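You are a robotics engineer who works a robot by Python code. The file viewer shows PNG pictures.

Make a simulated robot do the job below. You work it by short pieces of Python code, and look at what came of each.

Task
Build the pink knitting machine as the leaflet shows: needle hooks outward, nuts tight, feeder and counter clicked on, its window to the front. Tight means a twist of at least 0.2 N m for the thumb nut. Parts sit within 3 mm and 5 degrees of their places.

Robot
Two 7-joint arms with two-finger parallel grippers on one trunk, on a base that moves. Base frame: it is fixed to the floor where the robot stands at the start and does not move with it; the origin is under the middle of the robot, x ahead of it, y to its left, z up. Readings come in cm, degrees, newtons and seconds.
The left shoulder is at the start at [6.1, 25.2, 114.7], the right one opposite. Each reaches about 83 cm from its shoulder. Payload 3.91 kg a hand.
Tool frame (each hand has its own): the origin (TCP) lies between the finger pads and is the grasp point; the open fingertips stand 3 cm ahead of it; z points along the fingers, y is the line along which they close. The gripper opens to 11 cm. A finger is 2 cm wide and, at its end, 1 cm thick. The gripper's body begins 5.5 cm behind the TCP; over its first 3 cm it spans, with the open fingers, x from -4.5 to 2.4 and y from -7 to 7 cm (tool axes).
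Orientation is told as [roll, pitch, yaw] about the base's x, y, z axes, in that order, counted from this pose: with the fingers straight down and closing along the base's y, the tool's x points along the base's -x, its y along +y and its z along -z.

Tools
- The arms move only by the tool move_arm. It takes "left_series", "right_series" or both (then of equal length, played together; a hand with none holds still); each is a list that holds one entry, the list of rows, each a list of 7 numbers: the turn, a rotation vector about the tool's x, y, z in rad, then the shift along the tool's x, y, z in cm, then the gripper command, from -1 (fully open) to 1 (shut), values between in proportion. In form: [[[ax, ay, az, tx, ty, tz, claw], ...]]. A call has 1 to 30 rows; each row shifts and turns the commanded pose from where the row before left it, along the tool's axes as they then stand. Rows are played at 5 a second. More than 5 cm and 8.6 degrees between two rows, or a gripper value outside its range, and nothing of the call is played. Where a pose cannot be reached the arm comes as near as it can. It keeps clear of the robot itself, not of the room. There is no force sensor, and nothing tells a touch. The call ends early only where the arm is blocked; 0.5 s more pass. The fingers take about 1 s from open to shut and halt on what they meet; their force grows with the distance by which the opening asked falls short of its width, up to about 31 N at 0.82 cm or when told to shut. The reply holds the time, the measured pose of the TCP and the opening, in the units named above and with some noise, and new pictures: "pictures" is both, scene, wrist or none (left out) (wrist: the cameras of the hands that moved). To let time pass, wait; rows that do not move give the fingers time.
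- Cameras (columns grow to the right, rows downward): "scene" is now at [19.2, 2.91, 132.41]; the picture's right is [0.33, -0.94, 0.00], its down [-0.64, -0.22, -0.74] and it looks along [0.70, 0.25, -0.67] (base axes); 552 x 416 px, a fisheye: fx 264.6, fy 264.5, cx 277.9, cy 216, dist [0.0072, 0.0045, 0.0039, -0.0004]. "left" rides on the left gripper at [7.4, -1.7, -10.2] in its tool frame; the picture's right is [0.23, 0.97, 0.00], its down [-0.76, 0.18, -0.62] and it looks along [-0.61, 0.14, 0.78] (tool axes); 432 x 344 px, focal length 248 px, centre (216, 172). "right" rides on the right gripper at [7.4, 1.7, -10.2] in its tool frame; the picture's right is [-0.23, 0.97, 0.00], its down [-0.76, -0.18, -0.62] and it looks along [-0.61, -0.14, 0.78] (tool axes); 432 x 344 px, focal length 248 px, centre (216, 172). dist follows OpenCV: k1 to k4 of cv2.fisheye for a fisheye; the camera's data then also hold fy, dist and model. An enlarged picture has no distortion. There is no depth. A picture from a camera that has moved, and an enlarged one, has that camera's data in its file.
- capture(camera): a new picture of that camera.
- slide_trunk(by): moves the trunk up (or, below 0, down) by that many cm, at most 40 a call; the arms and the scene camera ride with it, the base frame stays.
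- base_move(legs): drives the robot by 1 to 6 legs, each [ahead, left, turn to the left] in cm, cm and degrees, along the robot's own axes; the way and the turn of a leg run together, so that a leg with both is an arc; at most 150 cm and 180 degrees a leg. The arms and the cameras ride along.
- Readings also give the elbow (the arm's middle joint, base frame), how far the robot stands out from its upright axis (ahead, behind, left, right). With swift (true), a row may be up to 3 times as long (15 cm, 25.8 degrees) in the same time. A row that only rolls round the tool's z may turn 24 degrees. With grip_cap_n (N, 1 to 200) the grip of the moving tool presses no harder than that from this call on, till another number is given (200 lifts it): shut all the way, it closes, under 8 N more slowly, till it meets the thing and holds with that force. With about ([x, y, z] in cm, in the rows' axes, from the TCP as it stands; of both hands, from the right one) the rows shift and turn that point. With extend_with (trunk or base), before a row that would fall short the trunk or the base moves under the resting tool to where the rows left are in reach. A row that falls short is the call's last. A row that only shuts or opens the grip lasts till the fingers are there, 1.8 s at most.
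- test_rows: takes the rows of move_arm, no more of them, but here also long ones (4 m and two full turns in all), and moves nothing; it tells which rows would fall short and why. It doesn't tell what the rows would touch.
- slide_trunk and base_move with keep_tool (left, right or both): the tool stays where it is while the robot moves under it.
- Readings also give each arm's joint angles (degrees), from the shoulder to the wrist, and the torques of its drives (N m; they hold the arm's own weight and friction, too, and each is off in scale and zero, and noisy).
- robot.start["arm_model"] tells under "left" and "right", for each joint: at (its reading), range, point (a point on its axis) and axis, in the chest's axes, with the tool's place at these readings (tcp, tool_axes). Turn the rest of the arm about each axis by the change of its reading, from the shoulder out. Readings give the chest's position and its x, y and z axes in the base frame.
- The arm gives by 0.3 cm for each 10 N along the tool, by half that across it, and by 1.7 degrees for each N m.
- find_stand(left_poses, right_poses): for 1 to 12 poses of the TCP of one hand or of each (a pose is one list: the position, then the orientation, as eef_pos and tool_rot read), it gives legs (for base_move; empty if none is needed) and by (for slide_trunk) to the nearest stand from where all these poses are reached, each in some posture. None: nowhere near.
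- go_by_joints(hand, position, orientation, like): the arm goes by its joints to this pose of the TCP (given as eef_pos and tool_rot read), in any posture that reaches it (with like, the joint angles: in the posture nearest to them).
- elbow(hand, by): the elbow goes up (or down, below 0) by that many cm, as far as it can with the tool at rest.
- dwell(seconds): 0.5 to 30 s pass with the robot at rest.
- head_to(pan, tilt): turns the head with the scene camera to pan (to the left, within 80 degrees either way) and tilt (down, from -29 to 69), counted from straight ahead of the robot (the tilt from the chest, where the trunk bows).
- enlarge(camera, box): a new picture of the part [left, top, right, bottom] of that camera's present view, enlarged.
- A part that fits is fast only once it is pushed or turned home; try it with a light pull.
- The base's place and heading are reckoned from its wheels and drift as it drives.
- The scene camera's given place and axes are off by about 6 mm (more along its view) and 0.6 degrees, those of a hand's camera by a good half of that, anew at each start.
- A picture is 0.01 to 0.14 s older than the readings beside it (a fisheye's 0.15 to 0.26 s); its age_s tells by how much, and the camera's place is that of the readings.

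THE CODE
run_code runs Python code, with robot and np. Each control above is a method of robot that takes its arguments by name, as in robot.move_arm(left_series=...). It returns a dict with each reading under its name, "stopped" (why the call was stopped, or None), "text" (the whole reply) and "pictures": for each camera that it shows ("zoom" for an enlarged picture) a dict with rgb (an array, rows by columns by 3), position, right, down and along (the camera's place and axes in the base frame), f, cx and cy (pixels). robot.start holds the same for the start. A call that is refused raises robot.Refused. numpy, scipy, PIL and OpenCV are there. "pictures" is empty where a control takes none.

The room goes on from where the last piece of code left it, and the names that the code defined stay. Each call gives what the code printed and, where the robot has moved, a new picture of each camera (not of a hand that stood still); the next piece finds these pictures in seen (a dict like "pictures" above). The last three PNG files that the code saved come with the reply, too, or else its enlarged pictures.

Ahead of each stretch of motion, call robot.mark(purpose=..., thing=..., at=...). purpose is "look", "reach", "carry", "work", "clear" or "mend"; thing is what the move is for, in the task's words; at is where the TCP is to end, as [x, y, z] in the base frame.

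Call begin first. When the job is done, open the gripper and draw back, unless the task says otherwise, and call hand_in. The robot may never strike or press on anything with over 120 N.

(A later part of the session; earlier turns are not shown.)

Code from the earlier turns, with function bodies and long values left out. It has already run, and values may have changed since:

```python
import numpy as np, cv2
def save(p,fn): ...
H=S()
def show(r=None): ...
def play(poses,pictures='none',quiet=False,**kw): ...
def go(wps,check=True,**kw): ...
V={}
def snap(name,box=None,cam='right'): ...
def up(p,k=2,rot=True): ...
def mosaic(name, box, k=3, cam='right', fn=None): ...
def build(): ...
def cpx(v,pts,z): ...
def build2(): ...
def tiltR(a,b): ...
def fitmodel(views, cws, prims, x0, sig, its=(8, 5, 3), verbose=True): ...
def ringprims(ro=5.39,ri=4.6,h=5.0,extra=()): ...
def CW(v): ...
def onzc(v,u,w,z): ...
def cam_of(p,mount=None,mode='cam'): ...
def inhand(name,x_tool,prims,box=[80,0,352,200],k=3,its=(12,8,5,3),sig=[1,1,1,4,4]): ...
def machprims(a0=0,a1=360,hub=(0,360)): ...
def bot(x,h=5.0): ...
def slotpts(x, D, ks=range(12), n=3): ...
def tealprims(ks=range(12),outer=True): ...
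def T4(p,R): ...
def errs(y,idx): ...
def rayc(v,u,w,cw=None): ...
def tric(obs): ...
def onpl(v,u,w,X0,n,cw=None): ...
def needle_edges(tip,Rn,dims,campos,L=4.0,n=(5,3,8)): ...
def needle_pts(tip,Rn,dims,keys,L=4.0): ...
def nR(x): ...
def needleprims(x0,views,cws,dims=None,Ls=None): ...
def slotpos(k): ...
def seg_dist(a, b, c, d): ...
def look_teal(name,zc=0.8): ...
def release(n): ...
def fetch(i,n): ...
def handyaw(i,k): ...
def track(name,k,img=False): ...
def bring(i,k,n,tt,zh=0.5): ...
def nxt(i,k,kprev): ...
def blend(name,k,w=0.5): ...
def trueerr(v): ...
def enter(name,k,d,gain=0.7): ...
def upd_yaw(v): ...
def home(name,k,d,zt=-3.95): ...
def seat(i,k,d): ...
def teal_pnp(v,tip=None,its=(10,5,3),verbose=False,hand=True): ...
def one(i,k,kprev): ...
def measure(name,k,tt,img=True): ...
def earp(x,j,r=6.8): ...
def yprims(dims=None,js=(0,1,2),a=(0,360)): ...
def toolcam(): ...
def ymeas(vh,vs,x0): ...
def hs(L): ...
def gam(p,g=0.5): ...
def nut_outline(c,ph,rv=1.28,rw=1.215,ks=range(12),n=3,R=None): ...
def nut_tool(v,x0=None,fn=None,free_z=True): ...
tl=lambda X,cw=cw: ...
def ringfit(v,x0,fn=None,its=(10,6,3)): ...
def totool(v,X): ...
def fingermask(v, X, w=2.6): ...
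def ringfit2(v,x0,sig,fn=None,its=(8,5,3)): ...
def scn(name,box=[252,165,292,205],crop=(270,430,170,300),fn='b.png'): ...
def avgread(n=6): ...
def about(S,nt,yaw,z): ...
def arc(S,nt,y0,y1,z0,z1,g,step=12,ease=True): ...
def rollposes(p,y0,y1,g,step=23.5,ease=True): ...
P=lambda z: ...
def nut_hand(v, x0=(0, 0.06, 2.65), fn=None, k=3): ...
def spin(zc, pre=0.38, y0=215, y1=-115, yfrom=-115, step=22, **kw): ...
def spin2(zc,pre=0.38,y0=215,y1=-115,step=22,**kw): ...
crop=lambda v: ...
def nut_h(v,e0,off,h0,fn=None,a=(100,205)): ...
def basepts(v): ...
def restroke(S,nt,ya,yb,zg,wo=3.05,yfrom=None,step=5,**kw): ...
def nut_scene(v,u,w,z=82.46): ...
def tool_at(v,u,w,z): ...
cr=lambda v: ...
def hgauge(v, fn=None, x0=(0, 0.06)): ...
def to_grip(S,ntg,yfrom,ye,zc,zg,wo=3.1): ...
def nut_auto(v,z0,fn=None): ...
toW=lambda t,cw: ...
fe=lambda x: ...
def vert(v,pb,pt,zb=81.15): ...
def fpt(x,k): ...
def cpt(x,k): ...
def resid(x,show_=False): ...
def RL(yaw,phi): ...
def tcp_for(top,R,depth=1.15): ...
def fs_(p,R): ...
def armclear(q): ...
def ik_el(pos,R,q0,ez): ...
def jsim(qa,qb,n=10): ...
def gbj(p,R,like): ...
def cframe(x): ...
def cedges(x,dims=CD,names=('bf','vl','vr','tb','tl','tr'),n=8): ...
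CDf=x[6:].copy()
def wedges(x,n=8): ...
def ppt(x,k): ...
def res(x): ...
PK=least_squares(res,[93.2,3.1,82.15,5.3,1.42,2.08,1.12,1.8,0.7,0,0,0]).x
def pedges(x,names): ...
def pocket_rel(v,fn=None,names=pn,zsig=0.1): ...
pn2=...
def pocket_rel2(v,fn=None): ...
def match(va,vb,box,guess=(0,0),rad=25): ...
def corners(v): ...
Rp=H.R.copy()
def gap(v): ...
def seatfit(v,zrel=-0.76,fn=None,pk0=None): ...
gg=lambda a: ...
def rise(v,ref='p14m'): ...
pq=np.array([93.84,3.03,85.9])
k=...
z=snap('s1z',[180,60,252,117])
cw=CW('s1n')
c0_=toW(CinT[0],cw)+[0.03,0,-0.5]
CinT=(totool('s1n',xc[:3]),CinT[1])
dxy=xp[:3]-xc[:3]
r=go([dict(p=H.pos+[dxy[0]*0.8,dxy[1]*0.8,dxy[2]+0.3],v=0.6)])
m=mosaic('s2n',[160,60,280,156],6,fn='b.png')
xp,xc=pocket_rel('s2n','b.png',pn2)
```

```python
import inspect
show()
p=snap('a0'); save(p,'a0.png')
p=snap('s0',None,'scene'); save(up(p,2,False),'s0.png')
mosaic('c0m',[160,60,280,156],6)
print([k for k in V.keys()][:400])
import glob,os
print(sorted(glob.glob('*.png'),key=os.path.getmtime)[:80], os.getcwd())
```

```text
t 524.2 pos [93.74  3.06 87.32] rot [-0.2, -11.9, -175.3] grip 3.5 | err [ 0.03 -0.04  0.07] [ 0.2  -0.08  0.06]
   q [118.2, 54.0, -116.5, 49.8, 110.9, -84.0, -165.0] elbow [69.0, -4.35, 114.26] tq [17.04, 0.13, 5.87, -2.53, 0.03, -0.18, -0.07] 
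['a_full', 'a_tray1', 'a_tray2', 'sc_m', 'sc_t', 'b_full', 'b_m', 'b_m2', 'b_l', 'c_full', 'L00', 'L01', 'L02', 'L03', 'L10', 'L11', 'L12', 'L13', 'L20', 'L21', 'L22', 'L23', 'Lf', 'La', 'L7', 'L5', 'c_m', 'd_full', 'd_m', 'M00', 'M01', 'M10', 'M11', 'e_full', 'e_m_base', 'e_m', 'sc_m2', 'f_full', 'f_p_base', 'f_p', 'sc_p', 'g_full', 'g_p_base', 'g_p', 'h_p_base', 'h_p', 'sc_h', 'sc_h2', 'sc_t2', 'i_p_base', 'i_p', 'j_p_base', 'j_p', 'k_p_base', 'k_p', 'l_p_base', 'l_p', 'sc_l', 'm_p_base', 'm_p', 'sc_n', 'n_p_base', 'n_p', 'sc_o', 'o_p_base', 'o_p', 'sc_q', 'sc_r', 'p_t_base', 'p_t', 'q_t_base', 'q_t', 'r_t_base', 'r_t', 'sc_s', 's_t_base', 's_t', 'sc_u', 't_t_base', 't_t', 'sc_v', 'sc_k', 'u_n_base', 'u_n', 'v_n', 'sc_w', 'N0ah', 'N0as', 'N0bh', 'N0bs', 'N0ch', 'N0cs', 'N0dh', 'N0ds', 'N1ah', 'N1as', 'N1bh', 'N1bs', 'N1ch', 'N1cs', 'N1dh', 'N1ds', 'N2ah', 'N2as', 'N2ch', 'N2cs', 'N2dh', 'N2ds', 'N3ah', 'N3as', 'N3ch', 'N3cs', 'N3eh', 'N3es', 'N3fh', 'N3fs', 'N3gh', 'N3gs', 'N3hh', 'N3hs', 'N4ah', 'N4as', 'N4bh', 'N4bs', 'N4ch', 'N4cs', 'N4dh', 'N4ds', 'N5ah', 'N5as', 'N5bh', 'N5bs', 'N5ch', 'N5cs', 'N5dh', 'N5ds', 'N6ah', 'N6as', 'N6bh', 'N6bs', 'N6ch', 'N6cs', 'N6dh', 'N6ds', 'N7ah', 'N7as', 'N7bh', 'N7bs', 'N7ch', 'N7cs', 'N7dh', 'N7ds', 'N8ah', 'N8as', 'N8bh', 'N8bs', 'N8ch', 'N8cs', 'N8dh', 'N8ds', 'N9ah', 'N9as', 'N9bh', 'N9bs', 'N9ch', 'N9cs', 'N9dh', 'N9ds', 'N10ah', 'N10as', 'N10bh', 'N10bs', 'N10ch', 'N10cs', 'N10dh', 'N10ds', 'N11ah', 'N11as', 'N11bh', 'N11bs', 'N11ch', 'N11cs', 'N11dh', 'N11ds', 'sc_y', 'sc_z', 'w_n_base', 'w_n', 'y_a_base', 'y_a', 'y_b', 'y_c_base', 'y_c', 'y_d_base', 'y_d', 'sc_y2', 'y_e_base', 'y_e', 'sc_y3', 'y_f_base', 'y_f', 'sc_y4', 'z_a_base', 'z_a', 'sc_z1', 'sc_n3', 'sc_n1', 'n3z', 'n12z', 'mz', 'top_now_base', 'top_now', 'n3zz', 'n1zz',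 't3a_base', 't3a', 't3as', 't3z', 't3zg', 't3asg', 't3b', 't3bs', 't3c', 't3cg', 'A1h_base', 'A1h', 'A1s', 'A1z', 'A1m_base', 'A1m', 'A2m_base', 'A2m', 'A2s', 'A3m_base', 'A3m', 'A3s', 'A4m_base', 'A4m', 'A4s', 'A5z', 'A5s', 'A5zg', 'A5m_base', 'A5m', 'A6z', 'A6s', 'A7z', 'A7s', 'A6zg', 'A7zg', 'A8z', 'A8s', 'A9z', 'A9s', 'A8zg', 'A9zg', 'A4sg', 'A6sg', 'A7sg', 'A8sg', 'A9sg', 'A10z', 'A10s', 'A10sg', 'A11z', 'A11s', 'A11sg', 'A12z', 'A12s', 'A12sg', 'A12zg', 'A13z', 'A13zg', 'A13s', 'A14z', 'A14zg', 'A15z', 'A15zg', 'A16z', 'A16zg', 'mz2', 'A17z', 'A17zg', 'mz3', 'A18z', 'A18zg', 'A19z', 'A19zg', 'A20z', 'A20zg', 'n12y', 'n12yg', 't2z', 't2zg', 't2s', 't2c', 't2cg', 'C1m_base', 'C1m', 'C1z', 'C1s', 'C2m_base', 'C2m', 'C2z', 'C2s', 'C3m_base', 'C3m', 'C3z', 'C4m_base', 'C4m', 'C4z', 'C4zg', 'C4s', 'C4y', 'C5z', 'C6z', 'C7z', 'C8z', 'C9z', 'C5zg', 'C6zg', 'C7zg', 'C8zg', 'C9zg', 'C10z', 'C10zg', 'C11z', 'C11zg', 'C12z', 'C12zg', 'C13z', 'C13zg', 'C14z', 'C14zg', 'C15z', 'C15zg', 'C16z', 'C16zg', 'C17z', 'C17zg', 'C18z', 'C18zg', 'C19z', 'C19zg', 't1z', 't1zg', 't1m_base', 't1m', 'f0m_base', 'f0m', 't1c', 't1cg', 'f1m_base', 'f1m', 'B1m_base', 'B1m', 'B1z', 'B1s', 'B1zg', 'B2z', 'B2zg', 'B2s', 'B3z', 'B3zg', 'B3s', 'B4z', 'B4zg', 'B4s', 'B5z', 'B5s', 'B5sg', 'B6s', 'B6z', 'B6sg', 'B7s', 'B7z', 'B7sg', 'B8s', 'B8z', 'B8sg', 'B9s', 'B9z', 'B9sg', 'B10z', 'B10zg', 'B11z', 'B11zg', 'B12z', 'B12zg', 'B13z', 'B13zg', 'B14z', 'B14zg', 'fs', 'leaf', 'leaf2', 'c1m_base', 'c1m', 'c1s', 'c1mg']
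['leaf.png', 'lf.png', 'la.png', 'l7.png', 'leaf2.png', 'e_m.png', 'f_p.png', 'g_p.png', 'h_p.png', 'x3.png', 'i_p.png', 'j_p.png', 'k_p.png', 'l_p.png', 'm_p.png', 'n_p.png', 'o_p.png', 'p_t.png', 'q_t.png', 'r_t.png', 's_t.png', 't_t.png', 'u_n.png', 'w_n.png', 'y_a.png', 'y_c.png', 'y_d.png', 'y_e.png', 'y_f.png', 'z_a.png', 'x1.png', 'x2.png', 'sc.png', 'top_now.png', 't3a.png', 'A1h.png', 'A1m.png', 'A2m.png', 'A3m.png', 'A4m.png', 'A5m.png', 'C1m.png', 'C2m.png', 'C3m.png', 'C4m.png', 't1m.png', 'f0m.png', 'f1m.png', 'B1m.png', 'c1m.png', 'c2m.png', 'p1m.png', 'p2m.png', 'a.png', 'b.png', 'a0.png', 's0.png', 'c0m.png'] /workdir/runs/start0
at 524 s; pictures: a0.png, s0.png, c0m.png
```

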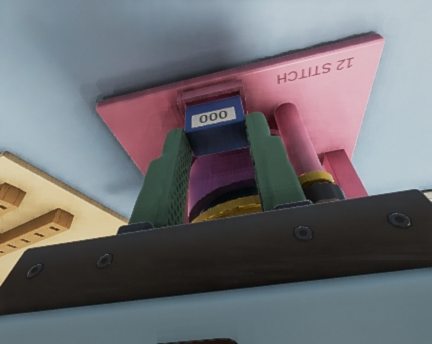

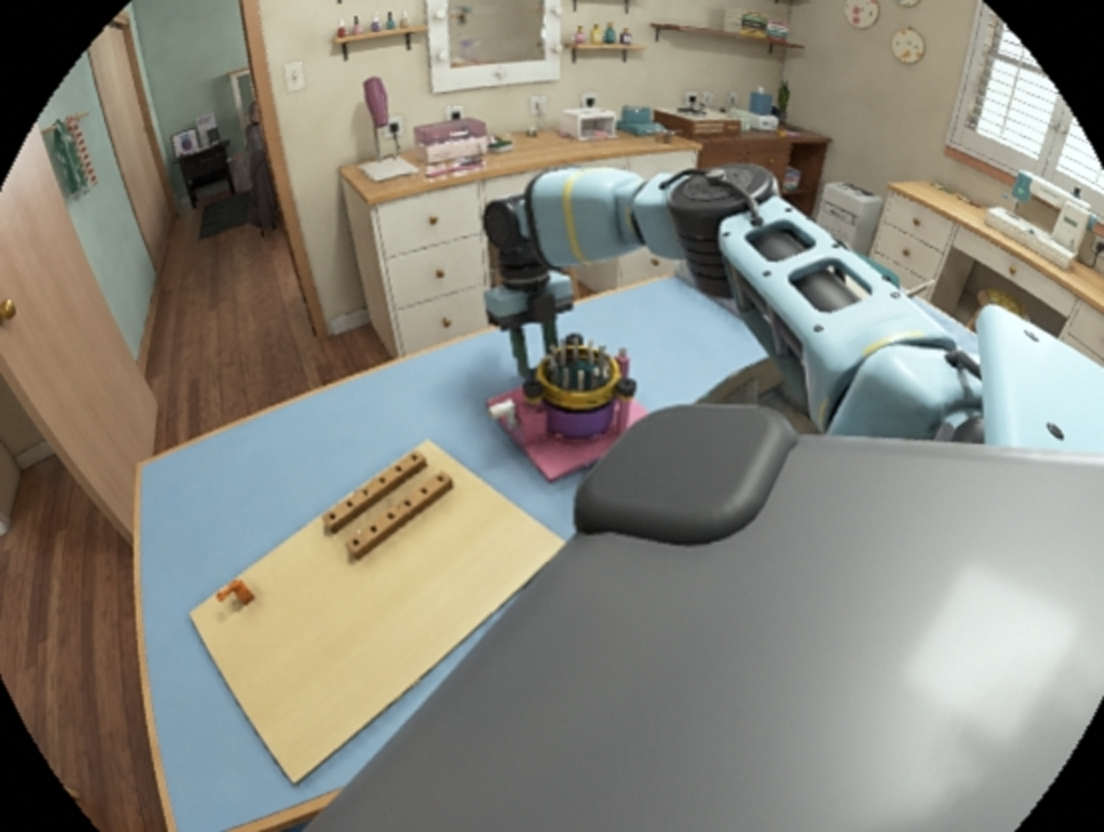

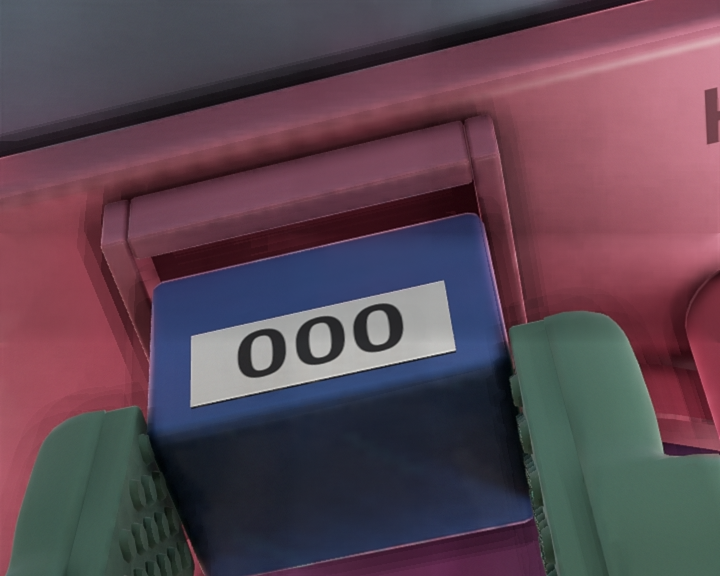

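View /workdir/runs/start0/leaf.png

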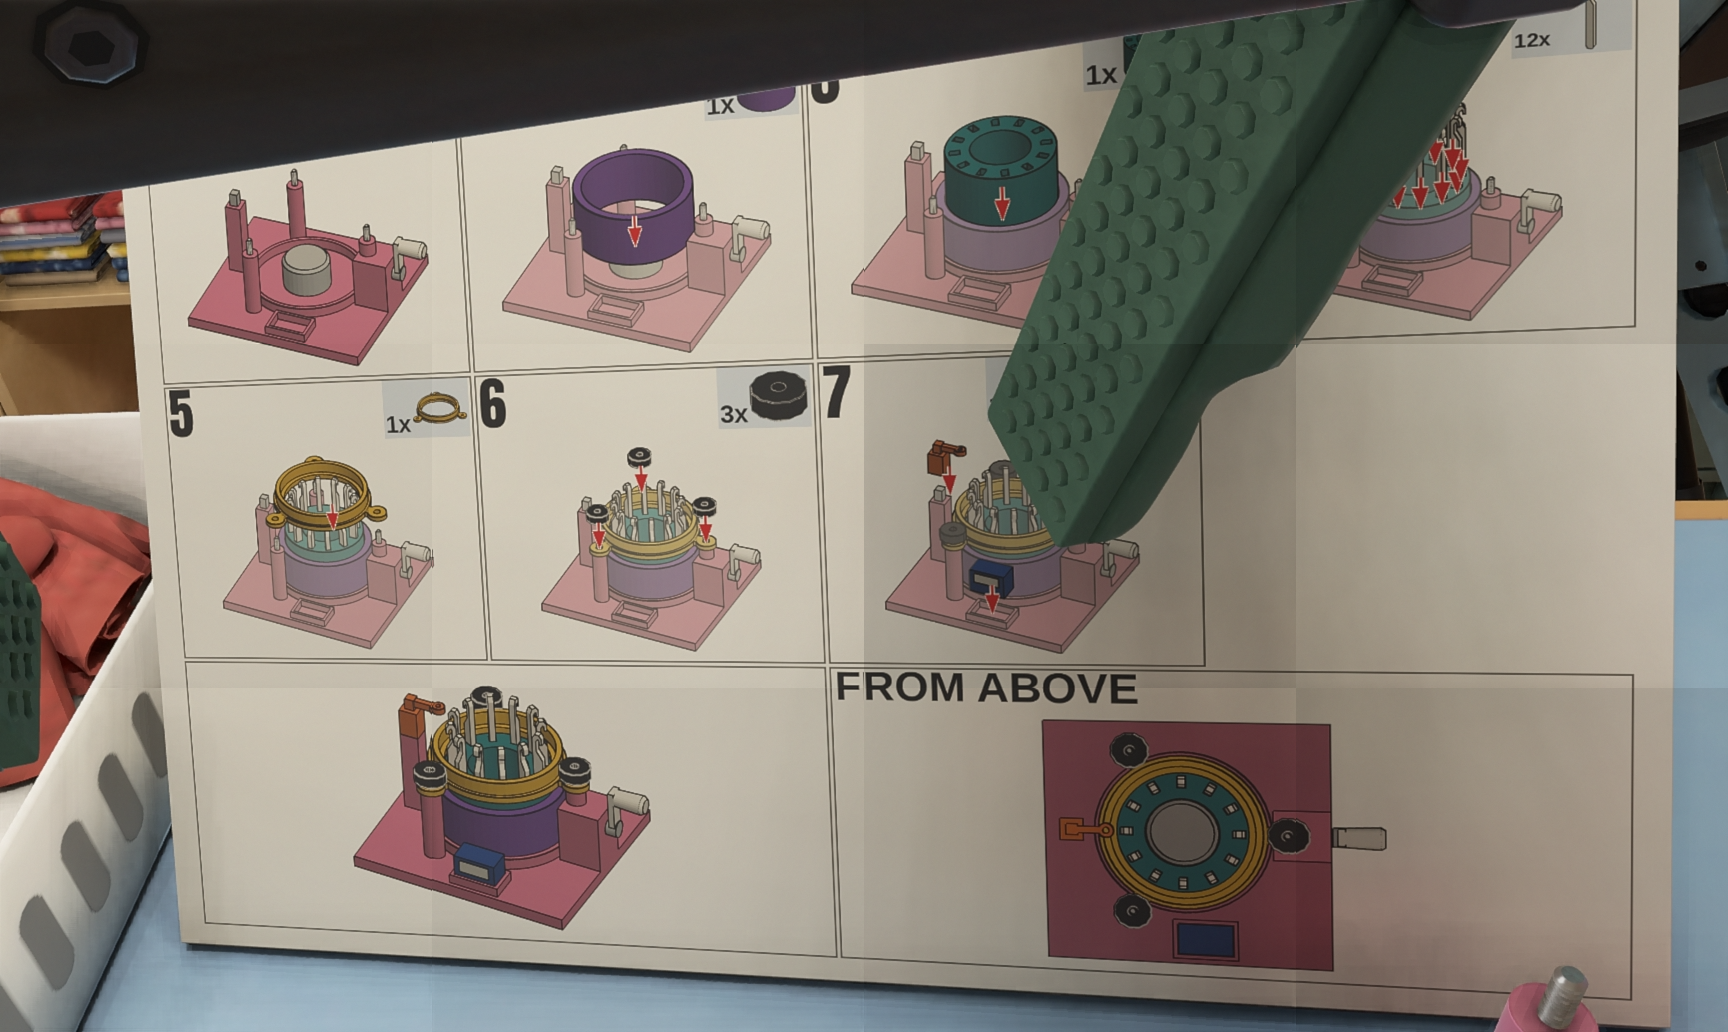

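View /workdir/runs/start0/l7.png

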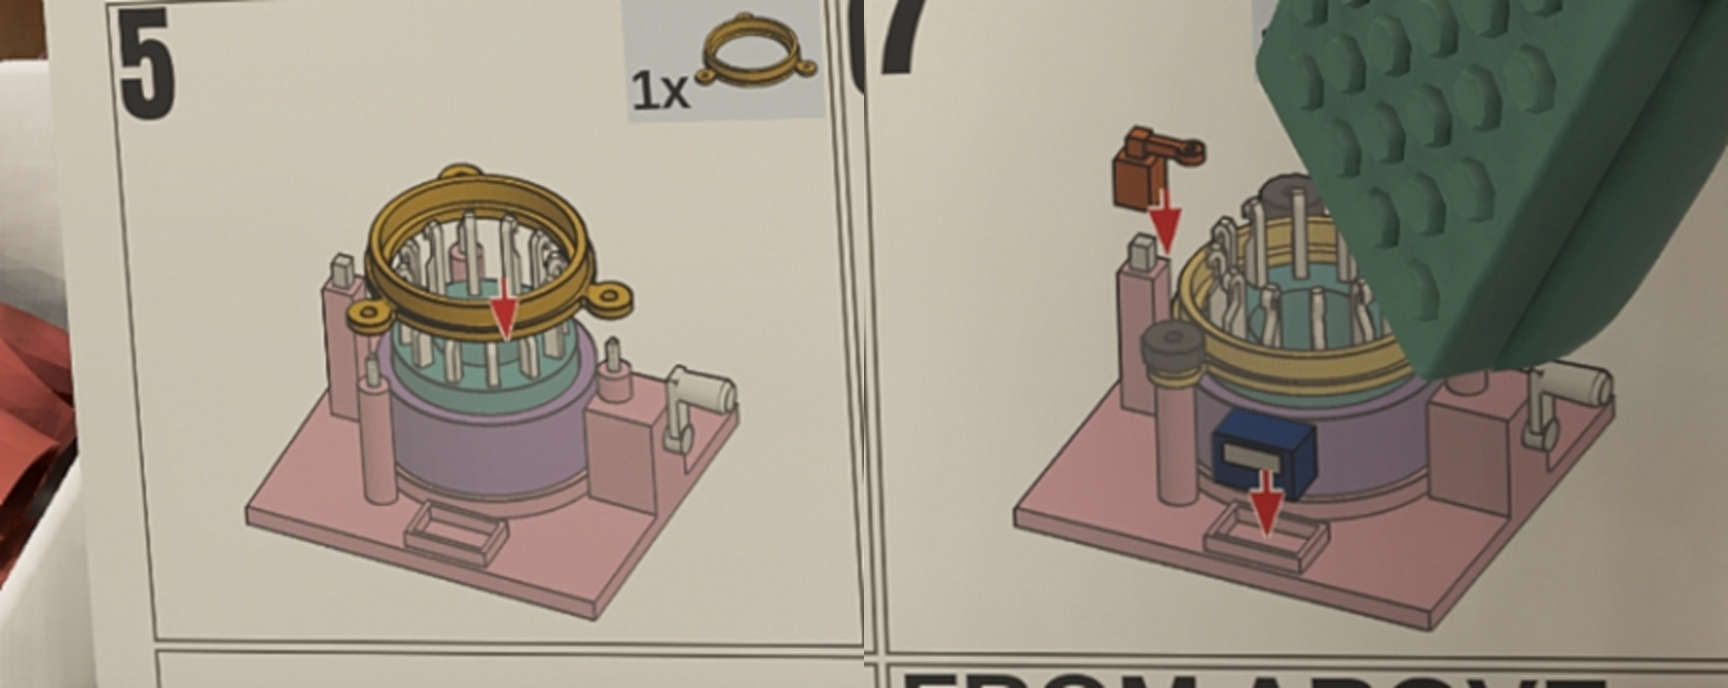

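View /workdir/runs/start0/leaf2.png

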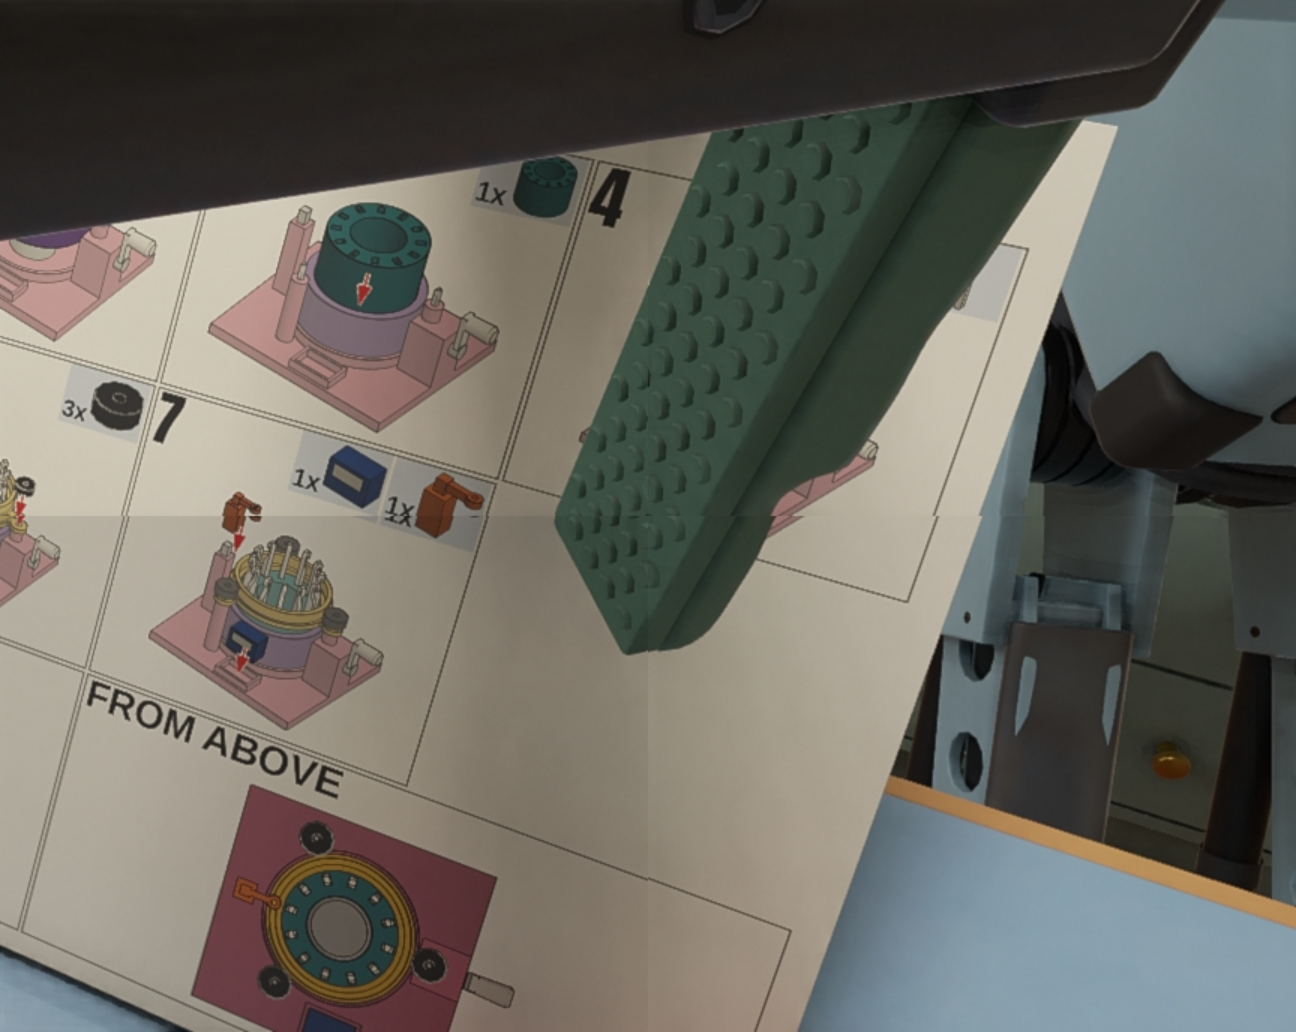

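View /workdir/runs/start0/lf.png

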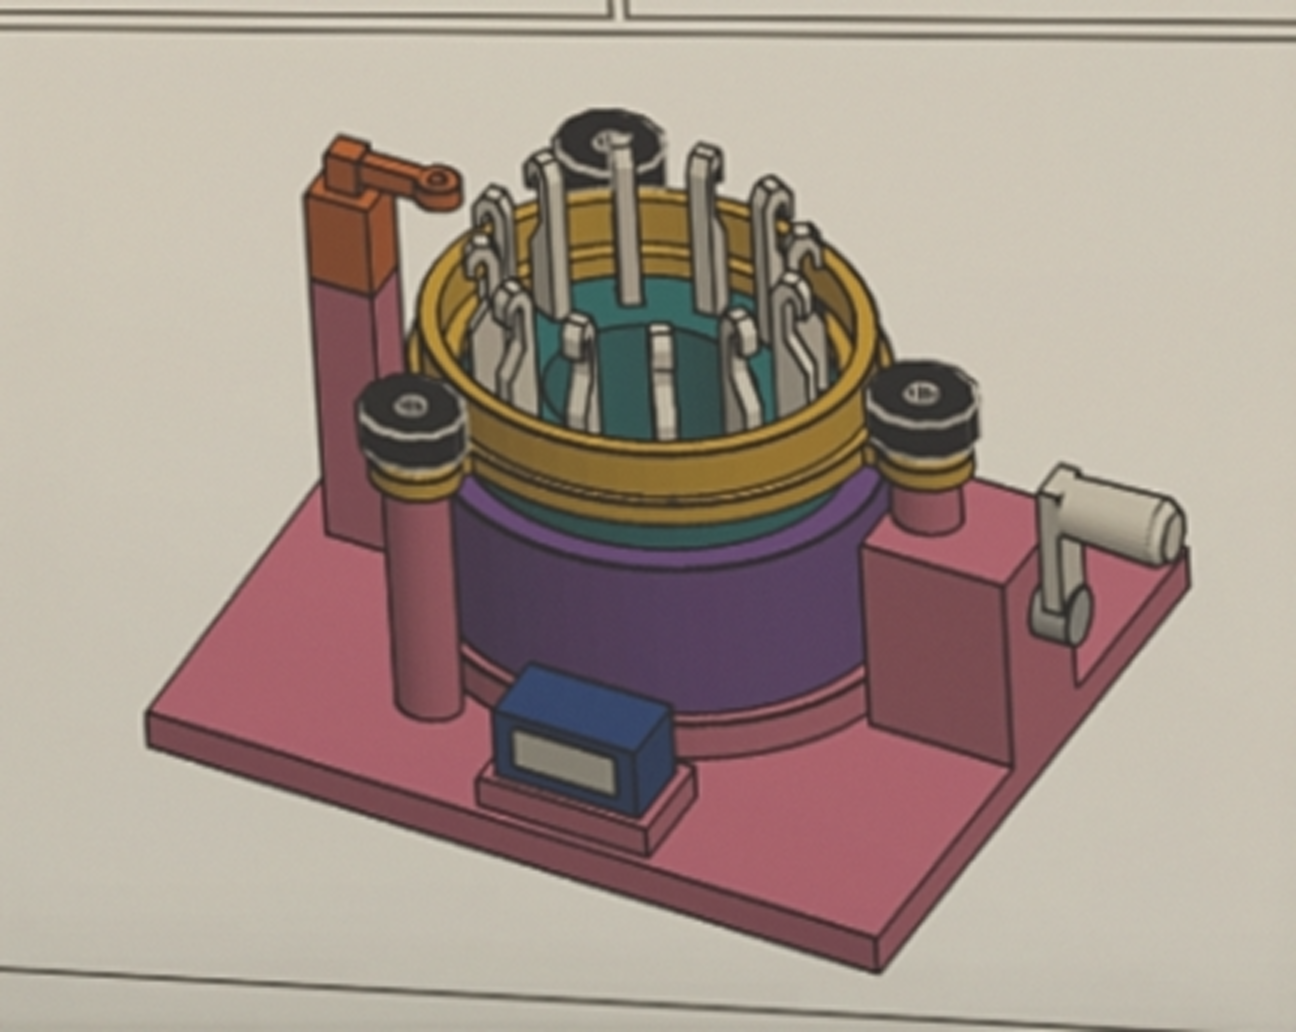

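View /workdir/runs/start0/p2m.png

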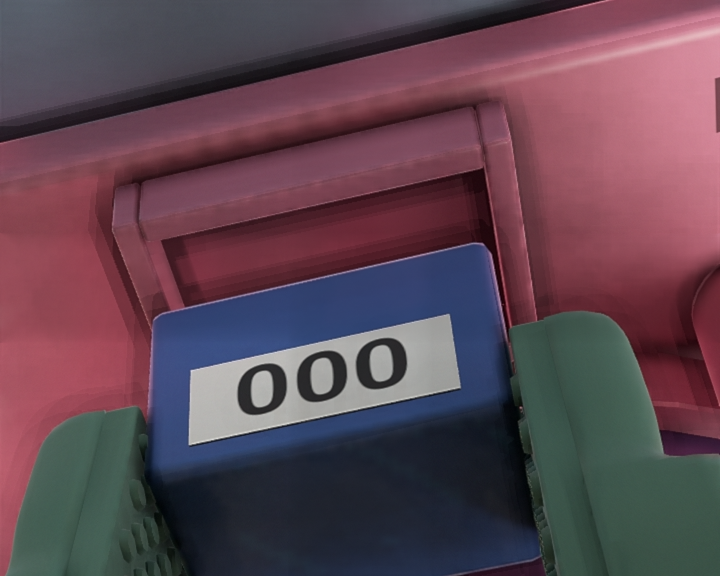

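```python
robot.mark(purpose='carry',thing='counter',at=[93.68,3.18,86.4])
def tqs(n=4):
    a=[]
    for i in range(n):
        r=robot.capture(camera='right')
        if 'right_joint torques' in r: a.append(r['right_joint torques'])
    return np.mean(a,0).round(2) if a else None
r=robot.capture(camera='right'); print([k for k in r if k!='pictures'])
E1=[]
go([dict(p=[93.68,3.18,86.95],v=0.2)],quiet=True)
show(); mosaic('e0m',[160,60,280,156],6)
xp,xc=pocket_rel('e0m','a.png',pn2)
```

```text
['stopped', 'text', 'taken']
t 524.7 pos [93.57  3.05 87.29] rot [-0.1, -11.8, -175.3] grip 3.5 | err [-0.11 -0.13  0.34] [ 0.11 -0.19  0.08]
   q [118.1, 54.1, -116.4, 50.2, 110.7, -83.8, -164.7] elbow [68.79, -4.46, 114.3] tq [14.22, -0.67, 5.15, -1.97, 0.14, -0.09, 0.02] 
fit [93.13  3.   82.33  5.31] | 0.4(36)
fit [93.13  2.96 82.63  0.43  0.13  4.92] | 0.3(24) 1.0(21)
pocket-counter [ 0.    0.04 -0.29] yaw 0.39 prior counter [93.07  2.97 82.54]
at 525 s; pictures: scene, e0m.png, a.png
```

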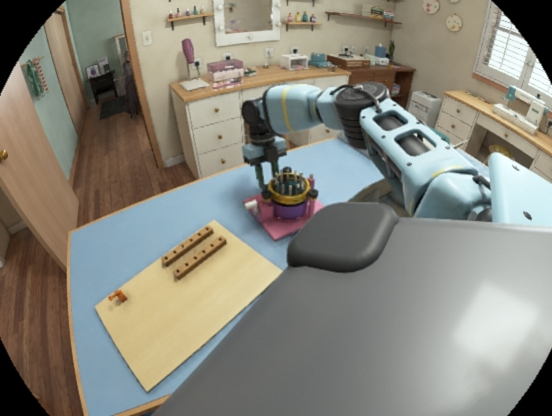

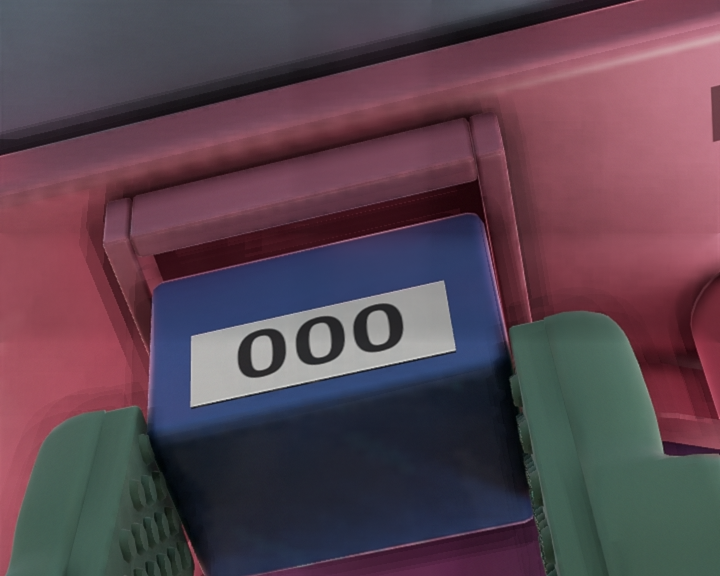

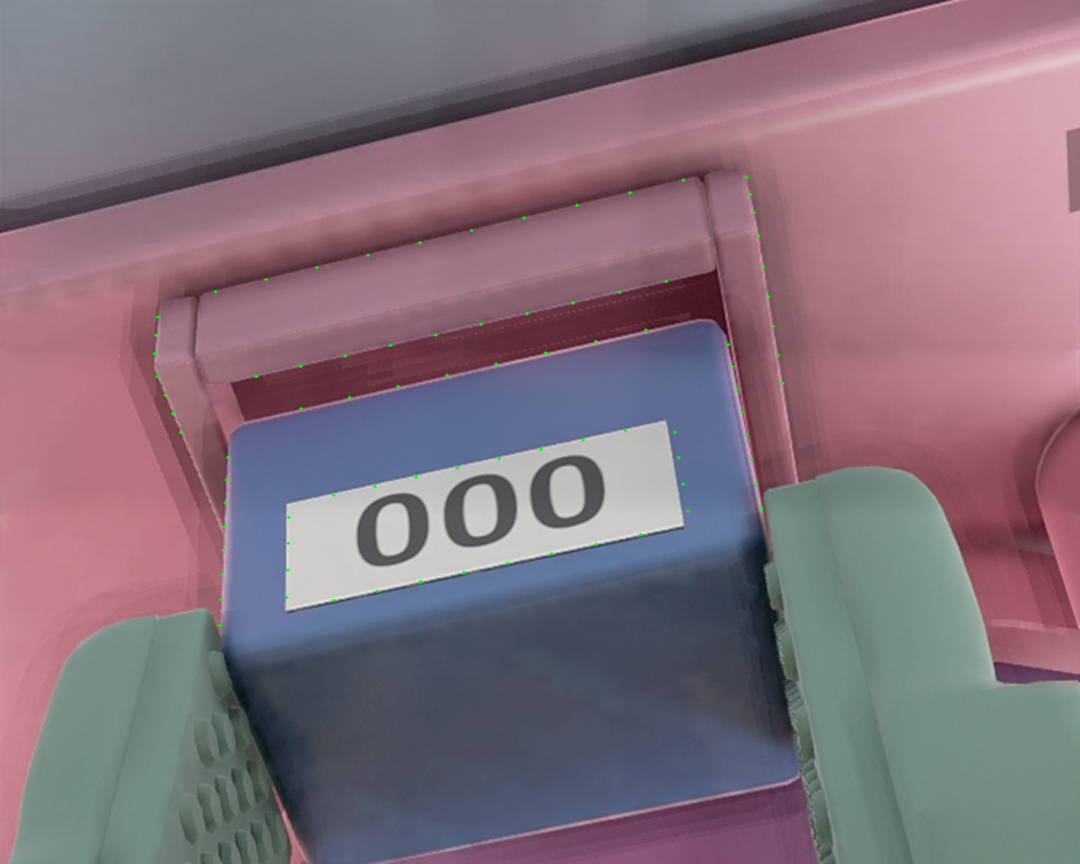

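```python
robot.mark(purpose='mend',thing='counter',at=[93.85,3.19,86.9])
go([dict(p=[93.72,3.17,87.42],v=0.5),dict(p=[93.86,3.19,87.42],v=0.2)],quiet=True); show()
mosaic('e1m',[160,60,280,156],6)
xp,xc=pocket_rel('e1m',None,pn2)
go([dict(p=[93.86,3.19,87.05],v=0.2)],quiet=True); show()
mosaic('e2m',[160,60,280,156],6)
xp,xc=pocket_rel('e2m',None,pn2)
```

```text
t 525.4 pos [93.92  3.14 87.39] rot [-0.2, -11.9, -175.3] grip 3.5 | err [ 0.06 -0.05 -0.03] [ 0.2  -0.08  0.06]
   q [118.0, 53.6, -116.1, 49.2, 110.9, -84.3, -165.1] elbow [69.01, -3.87, 114.19] tq [16.39, -0.87, 6.13, -2.6, 0.0, -0.27, -0.03] 
fit [93.27  2.97 82.25  5.31] | 0.4(36)
fit [93.4   2.96 82.71 -0.18  0.11  5.29] | 0.3(24) 1.1(24)
pocket-counter [-0.13  0.01 -0.46] yaw 0.03 prior counter [93.35  2.98 82.63]
t 526.3 pos [93.96  3.12 86.99] rot [-0.2, -11.9, -175.3] grip 3.5 | err [ 0.1  -0.07 -0.06] [ 0.2  -0.08  0.06]
   q [117.5, 53.3, -116.0, 48.8, 110.9, -84.0, -165.3] elbow [69.22, -4.13, 113.94] tq [16.69, 0.08, 5.78, -3.0, 0.12, -0.11, -0.06] 
fit [93.35  2.91 82.51  5.29] | 0.6(33)
fit [93.43  2.97 82.44  0.46  0.25  4.94] | 0.3(24) 1.0(20)
pocket-counter [-0.08 -0.06  0.07] yaw 0.35 prior counter [93.37  2.98 82.34]
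at 526 s; pictures: scene, e1m.png, e2m.png
```

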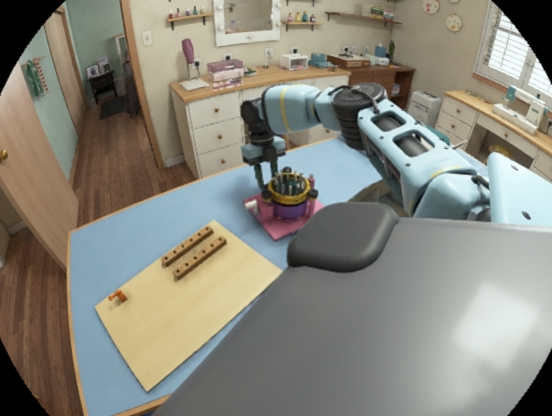

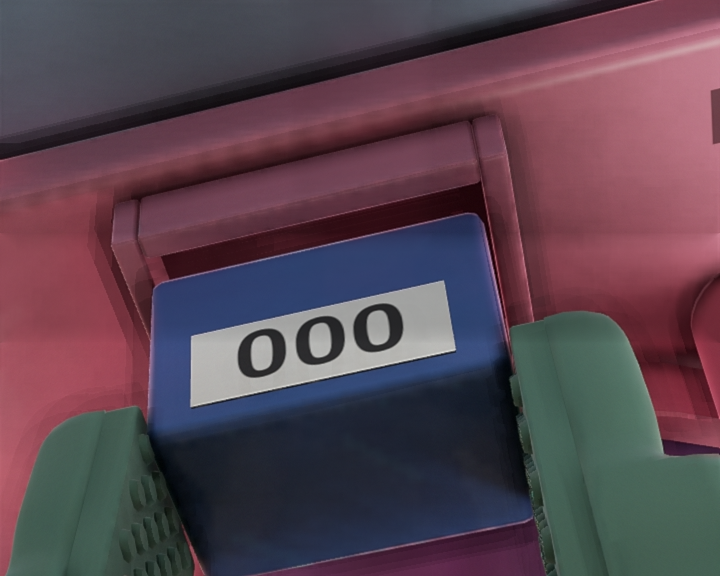

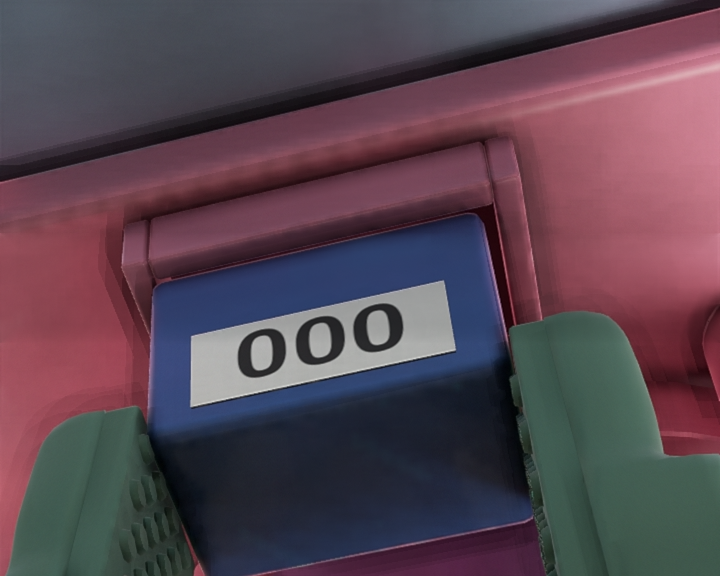

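```python
robot.mark(purpose='carry',thing='counter',at=[93.84,3.12,86.3])
def step(p,hold=2,g=None,**kw):
    p=np.array(p,float); g=H.g if g is None else g
    n=max(1,int(np.ceil(np.linalg.norm(p-H.pos)/0.5)))
    ps=[(H.pos+(p-H.pos)*(i+1)/n,H.R,g) for i in range(n)]+[(p,H.R,g)]*hold
    return play(ps,quiet=True,**kw)
def rec(name,ref='e2m'):
    mosaic(name,[160,60,280,156],6,fn='tmp.png')
    w,_=match(ref,name,[200,290,440,400],(0,0),rad=45)
    a,_=match(ref,name,[400,128,530,185],(0,10),rad=60); a2,_=match(ref,name,[112,205,230,262],(0,10),rad=60)
    r=H.last; print(name,r['time'],'cmd',H.pos.round(2),'pos',r['right_eef_pos'],'w',r['right_grip_width'],'tq',r['right_joint torques'],'win',w.round(1),'pocket',a.round(1),a2.round(1))
for i,z in enumerate([86.88,86.72,86.58]):
    step([93.84,3.12,z]); rec('e%dm'%(3+i))
    if H.last['right_joint torques'][0]<13.5: break
save(V['e%dm'%(3+i)],'a.png')
```

```text
e3m 526.9 cmd [93.84  3.12 86.88] pos [94.01, 3.1, 86.88] w 3.5 tq [17.09, 0.13, 5.49, -2.84, 0.01, -0.27, -0.03] win [0. 0.] pocket [-8.4 11.6] [-12.9  12.8]
e4m 527.6 cmd [93.84  3.12 86.72] pos [93.8, 3.14, 86.71] w 3.5 tq [17.27, -0.66, 6.42, -2.2, 0.42, -0.19, -0.03] win [0.1 0. ] pocket [-3.1 17.9] [-11.7  20.3]
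e5m 528.3 cmd [93.84  3.12 86.58] pos [93.78, 3.14, 86.71] w 3.5 tq [16.35, -1.08, 6.05, -1.89, 0.59, -0.46, -0.03] win [0.1 0. ] pocket [-2.8 17.2] [-11.5  19.5]
at 528 s; pictures: scene, right, tmp.png, a.png
```

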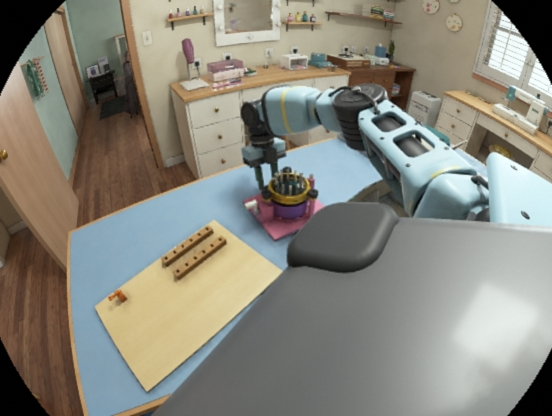

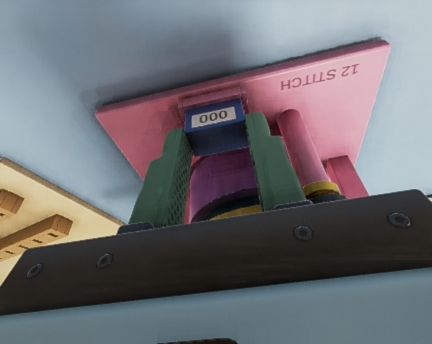

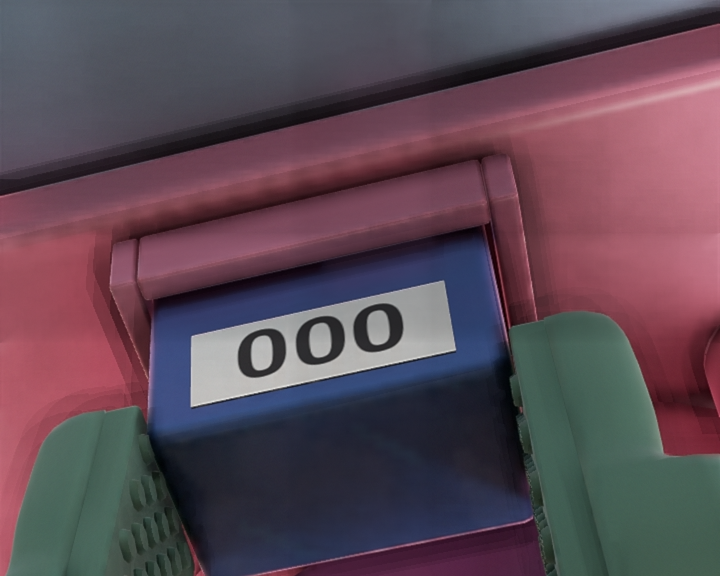

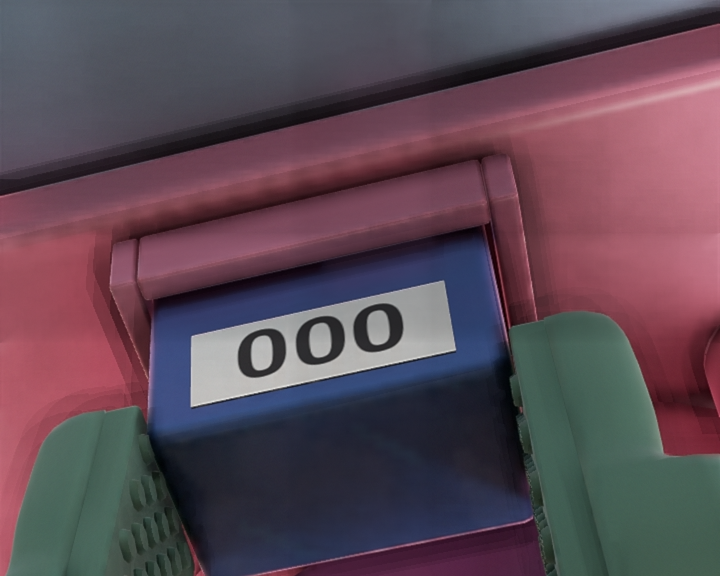

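```python
robot.mark(purpose='work',thing='counter',at=[93.84,3.12,86.0])
for i,z in enumerate([86.43,86.28,86.13,85.98]):
    step([93.84,3.12,z]); rec('e%dm'%(6+i))
save(V['e%dm'%(6+i)],'a.png')
```

```text
e6m 529.0 cmd [93.84  3.12 86.43] pos [93.94, 3.21, 86.54] w 3.5 tq [16.74, -0.93, 5.74, -2.36, 0.18, -0.23, 0.04] win [0. 0.] pocket [-2.  24.9] [-12.4  27. ]
e7m 529.7 cmd [93.84  3.12 86.28] pos [93.98, 3.14, 86.39] w 3.5 tq [16.04, 0.08, 5.61, -2.28, 0.47, -0.18, -0.13] win [0.3 0.2] pocket [-3.2 34.2] [-15.   37.5]
e8m 530.4 cmd [93.84  3.12 86.13] pos [93.98, 3.14, 86.39] w 3.5 tq [15.13, 0.25, 5.26, -1.87, 0.28, 0.07, -0.08] win [0.3 0.3] pocket [-3.2 34.2] [-14.9  37.5]
e9m 531.1 cmd [93.84  3.12 85.98] pos [93.98, 3.14, 86.39] w 3.5 tq [13.35, -0.31, 4.43, -1.52, 0.33, 0.39, -0.04] win [0.3 0.3] pocket [-3.2 34.2] [-15.   37.6]
at 531 s; pictures: scene, tmp.png, a.png
```

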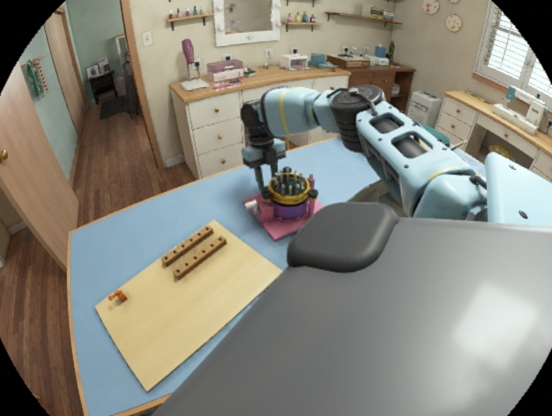

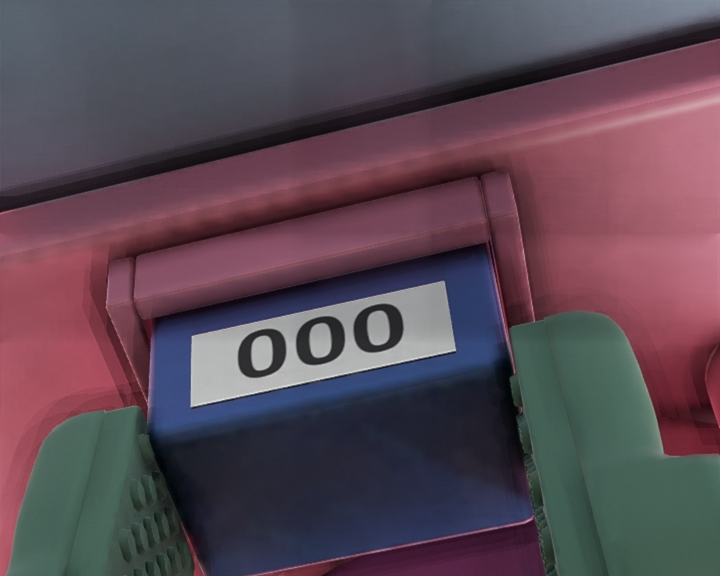

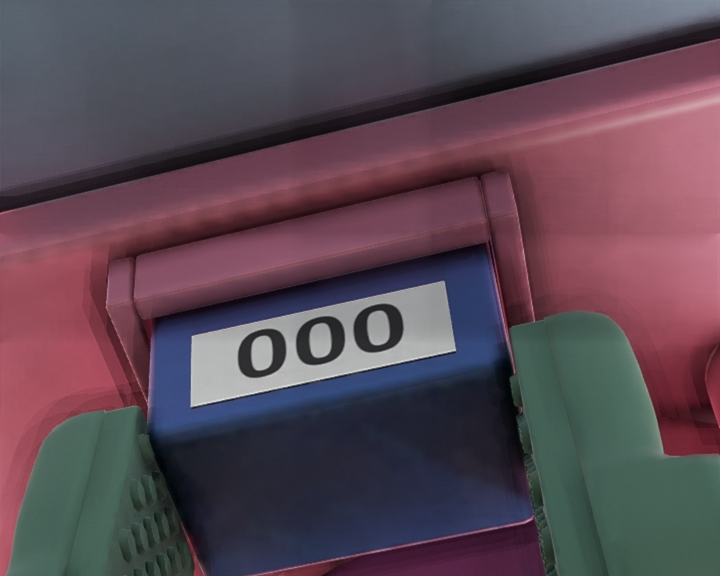

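```python
print(CDf,PK,CinT)
im=np.asarray(V['Lf']['rgb']); print(im.shape)
from PIL import Image
a=Image.open('lf.png').crop((450,640,720,880)).resize((1080,960),Image.BICUBIC); a.save('a.png')
b=Image.fromarray(np.asarray(gam(V['e9m'],0.6)['rgb'])).crop((90,150,560,460)).resize((1410,930),Image.BICUBIC); b.save('b.png')
```

```text
[1.02 1.75 2.54] [93.2   3.01 82.27  5.24  1.43  2.13  1.16  1.83  0.76 -0.01 -0.03  0.06] (array([0.39, 0.08, 4.71]), array([[ 0.98, -0.02, -0.21],
       [-0.02, -1.  , -0.01],
       [-0.21,  0.02, -0.98]]))
(344, 432, 3)
at 531 s; pictures: a.png, b.png
```

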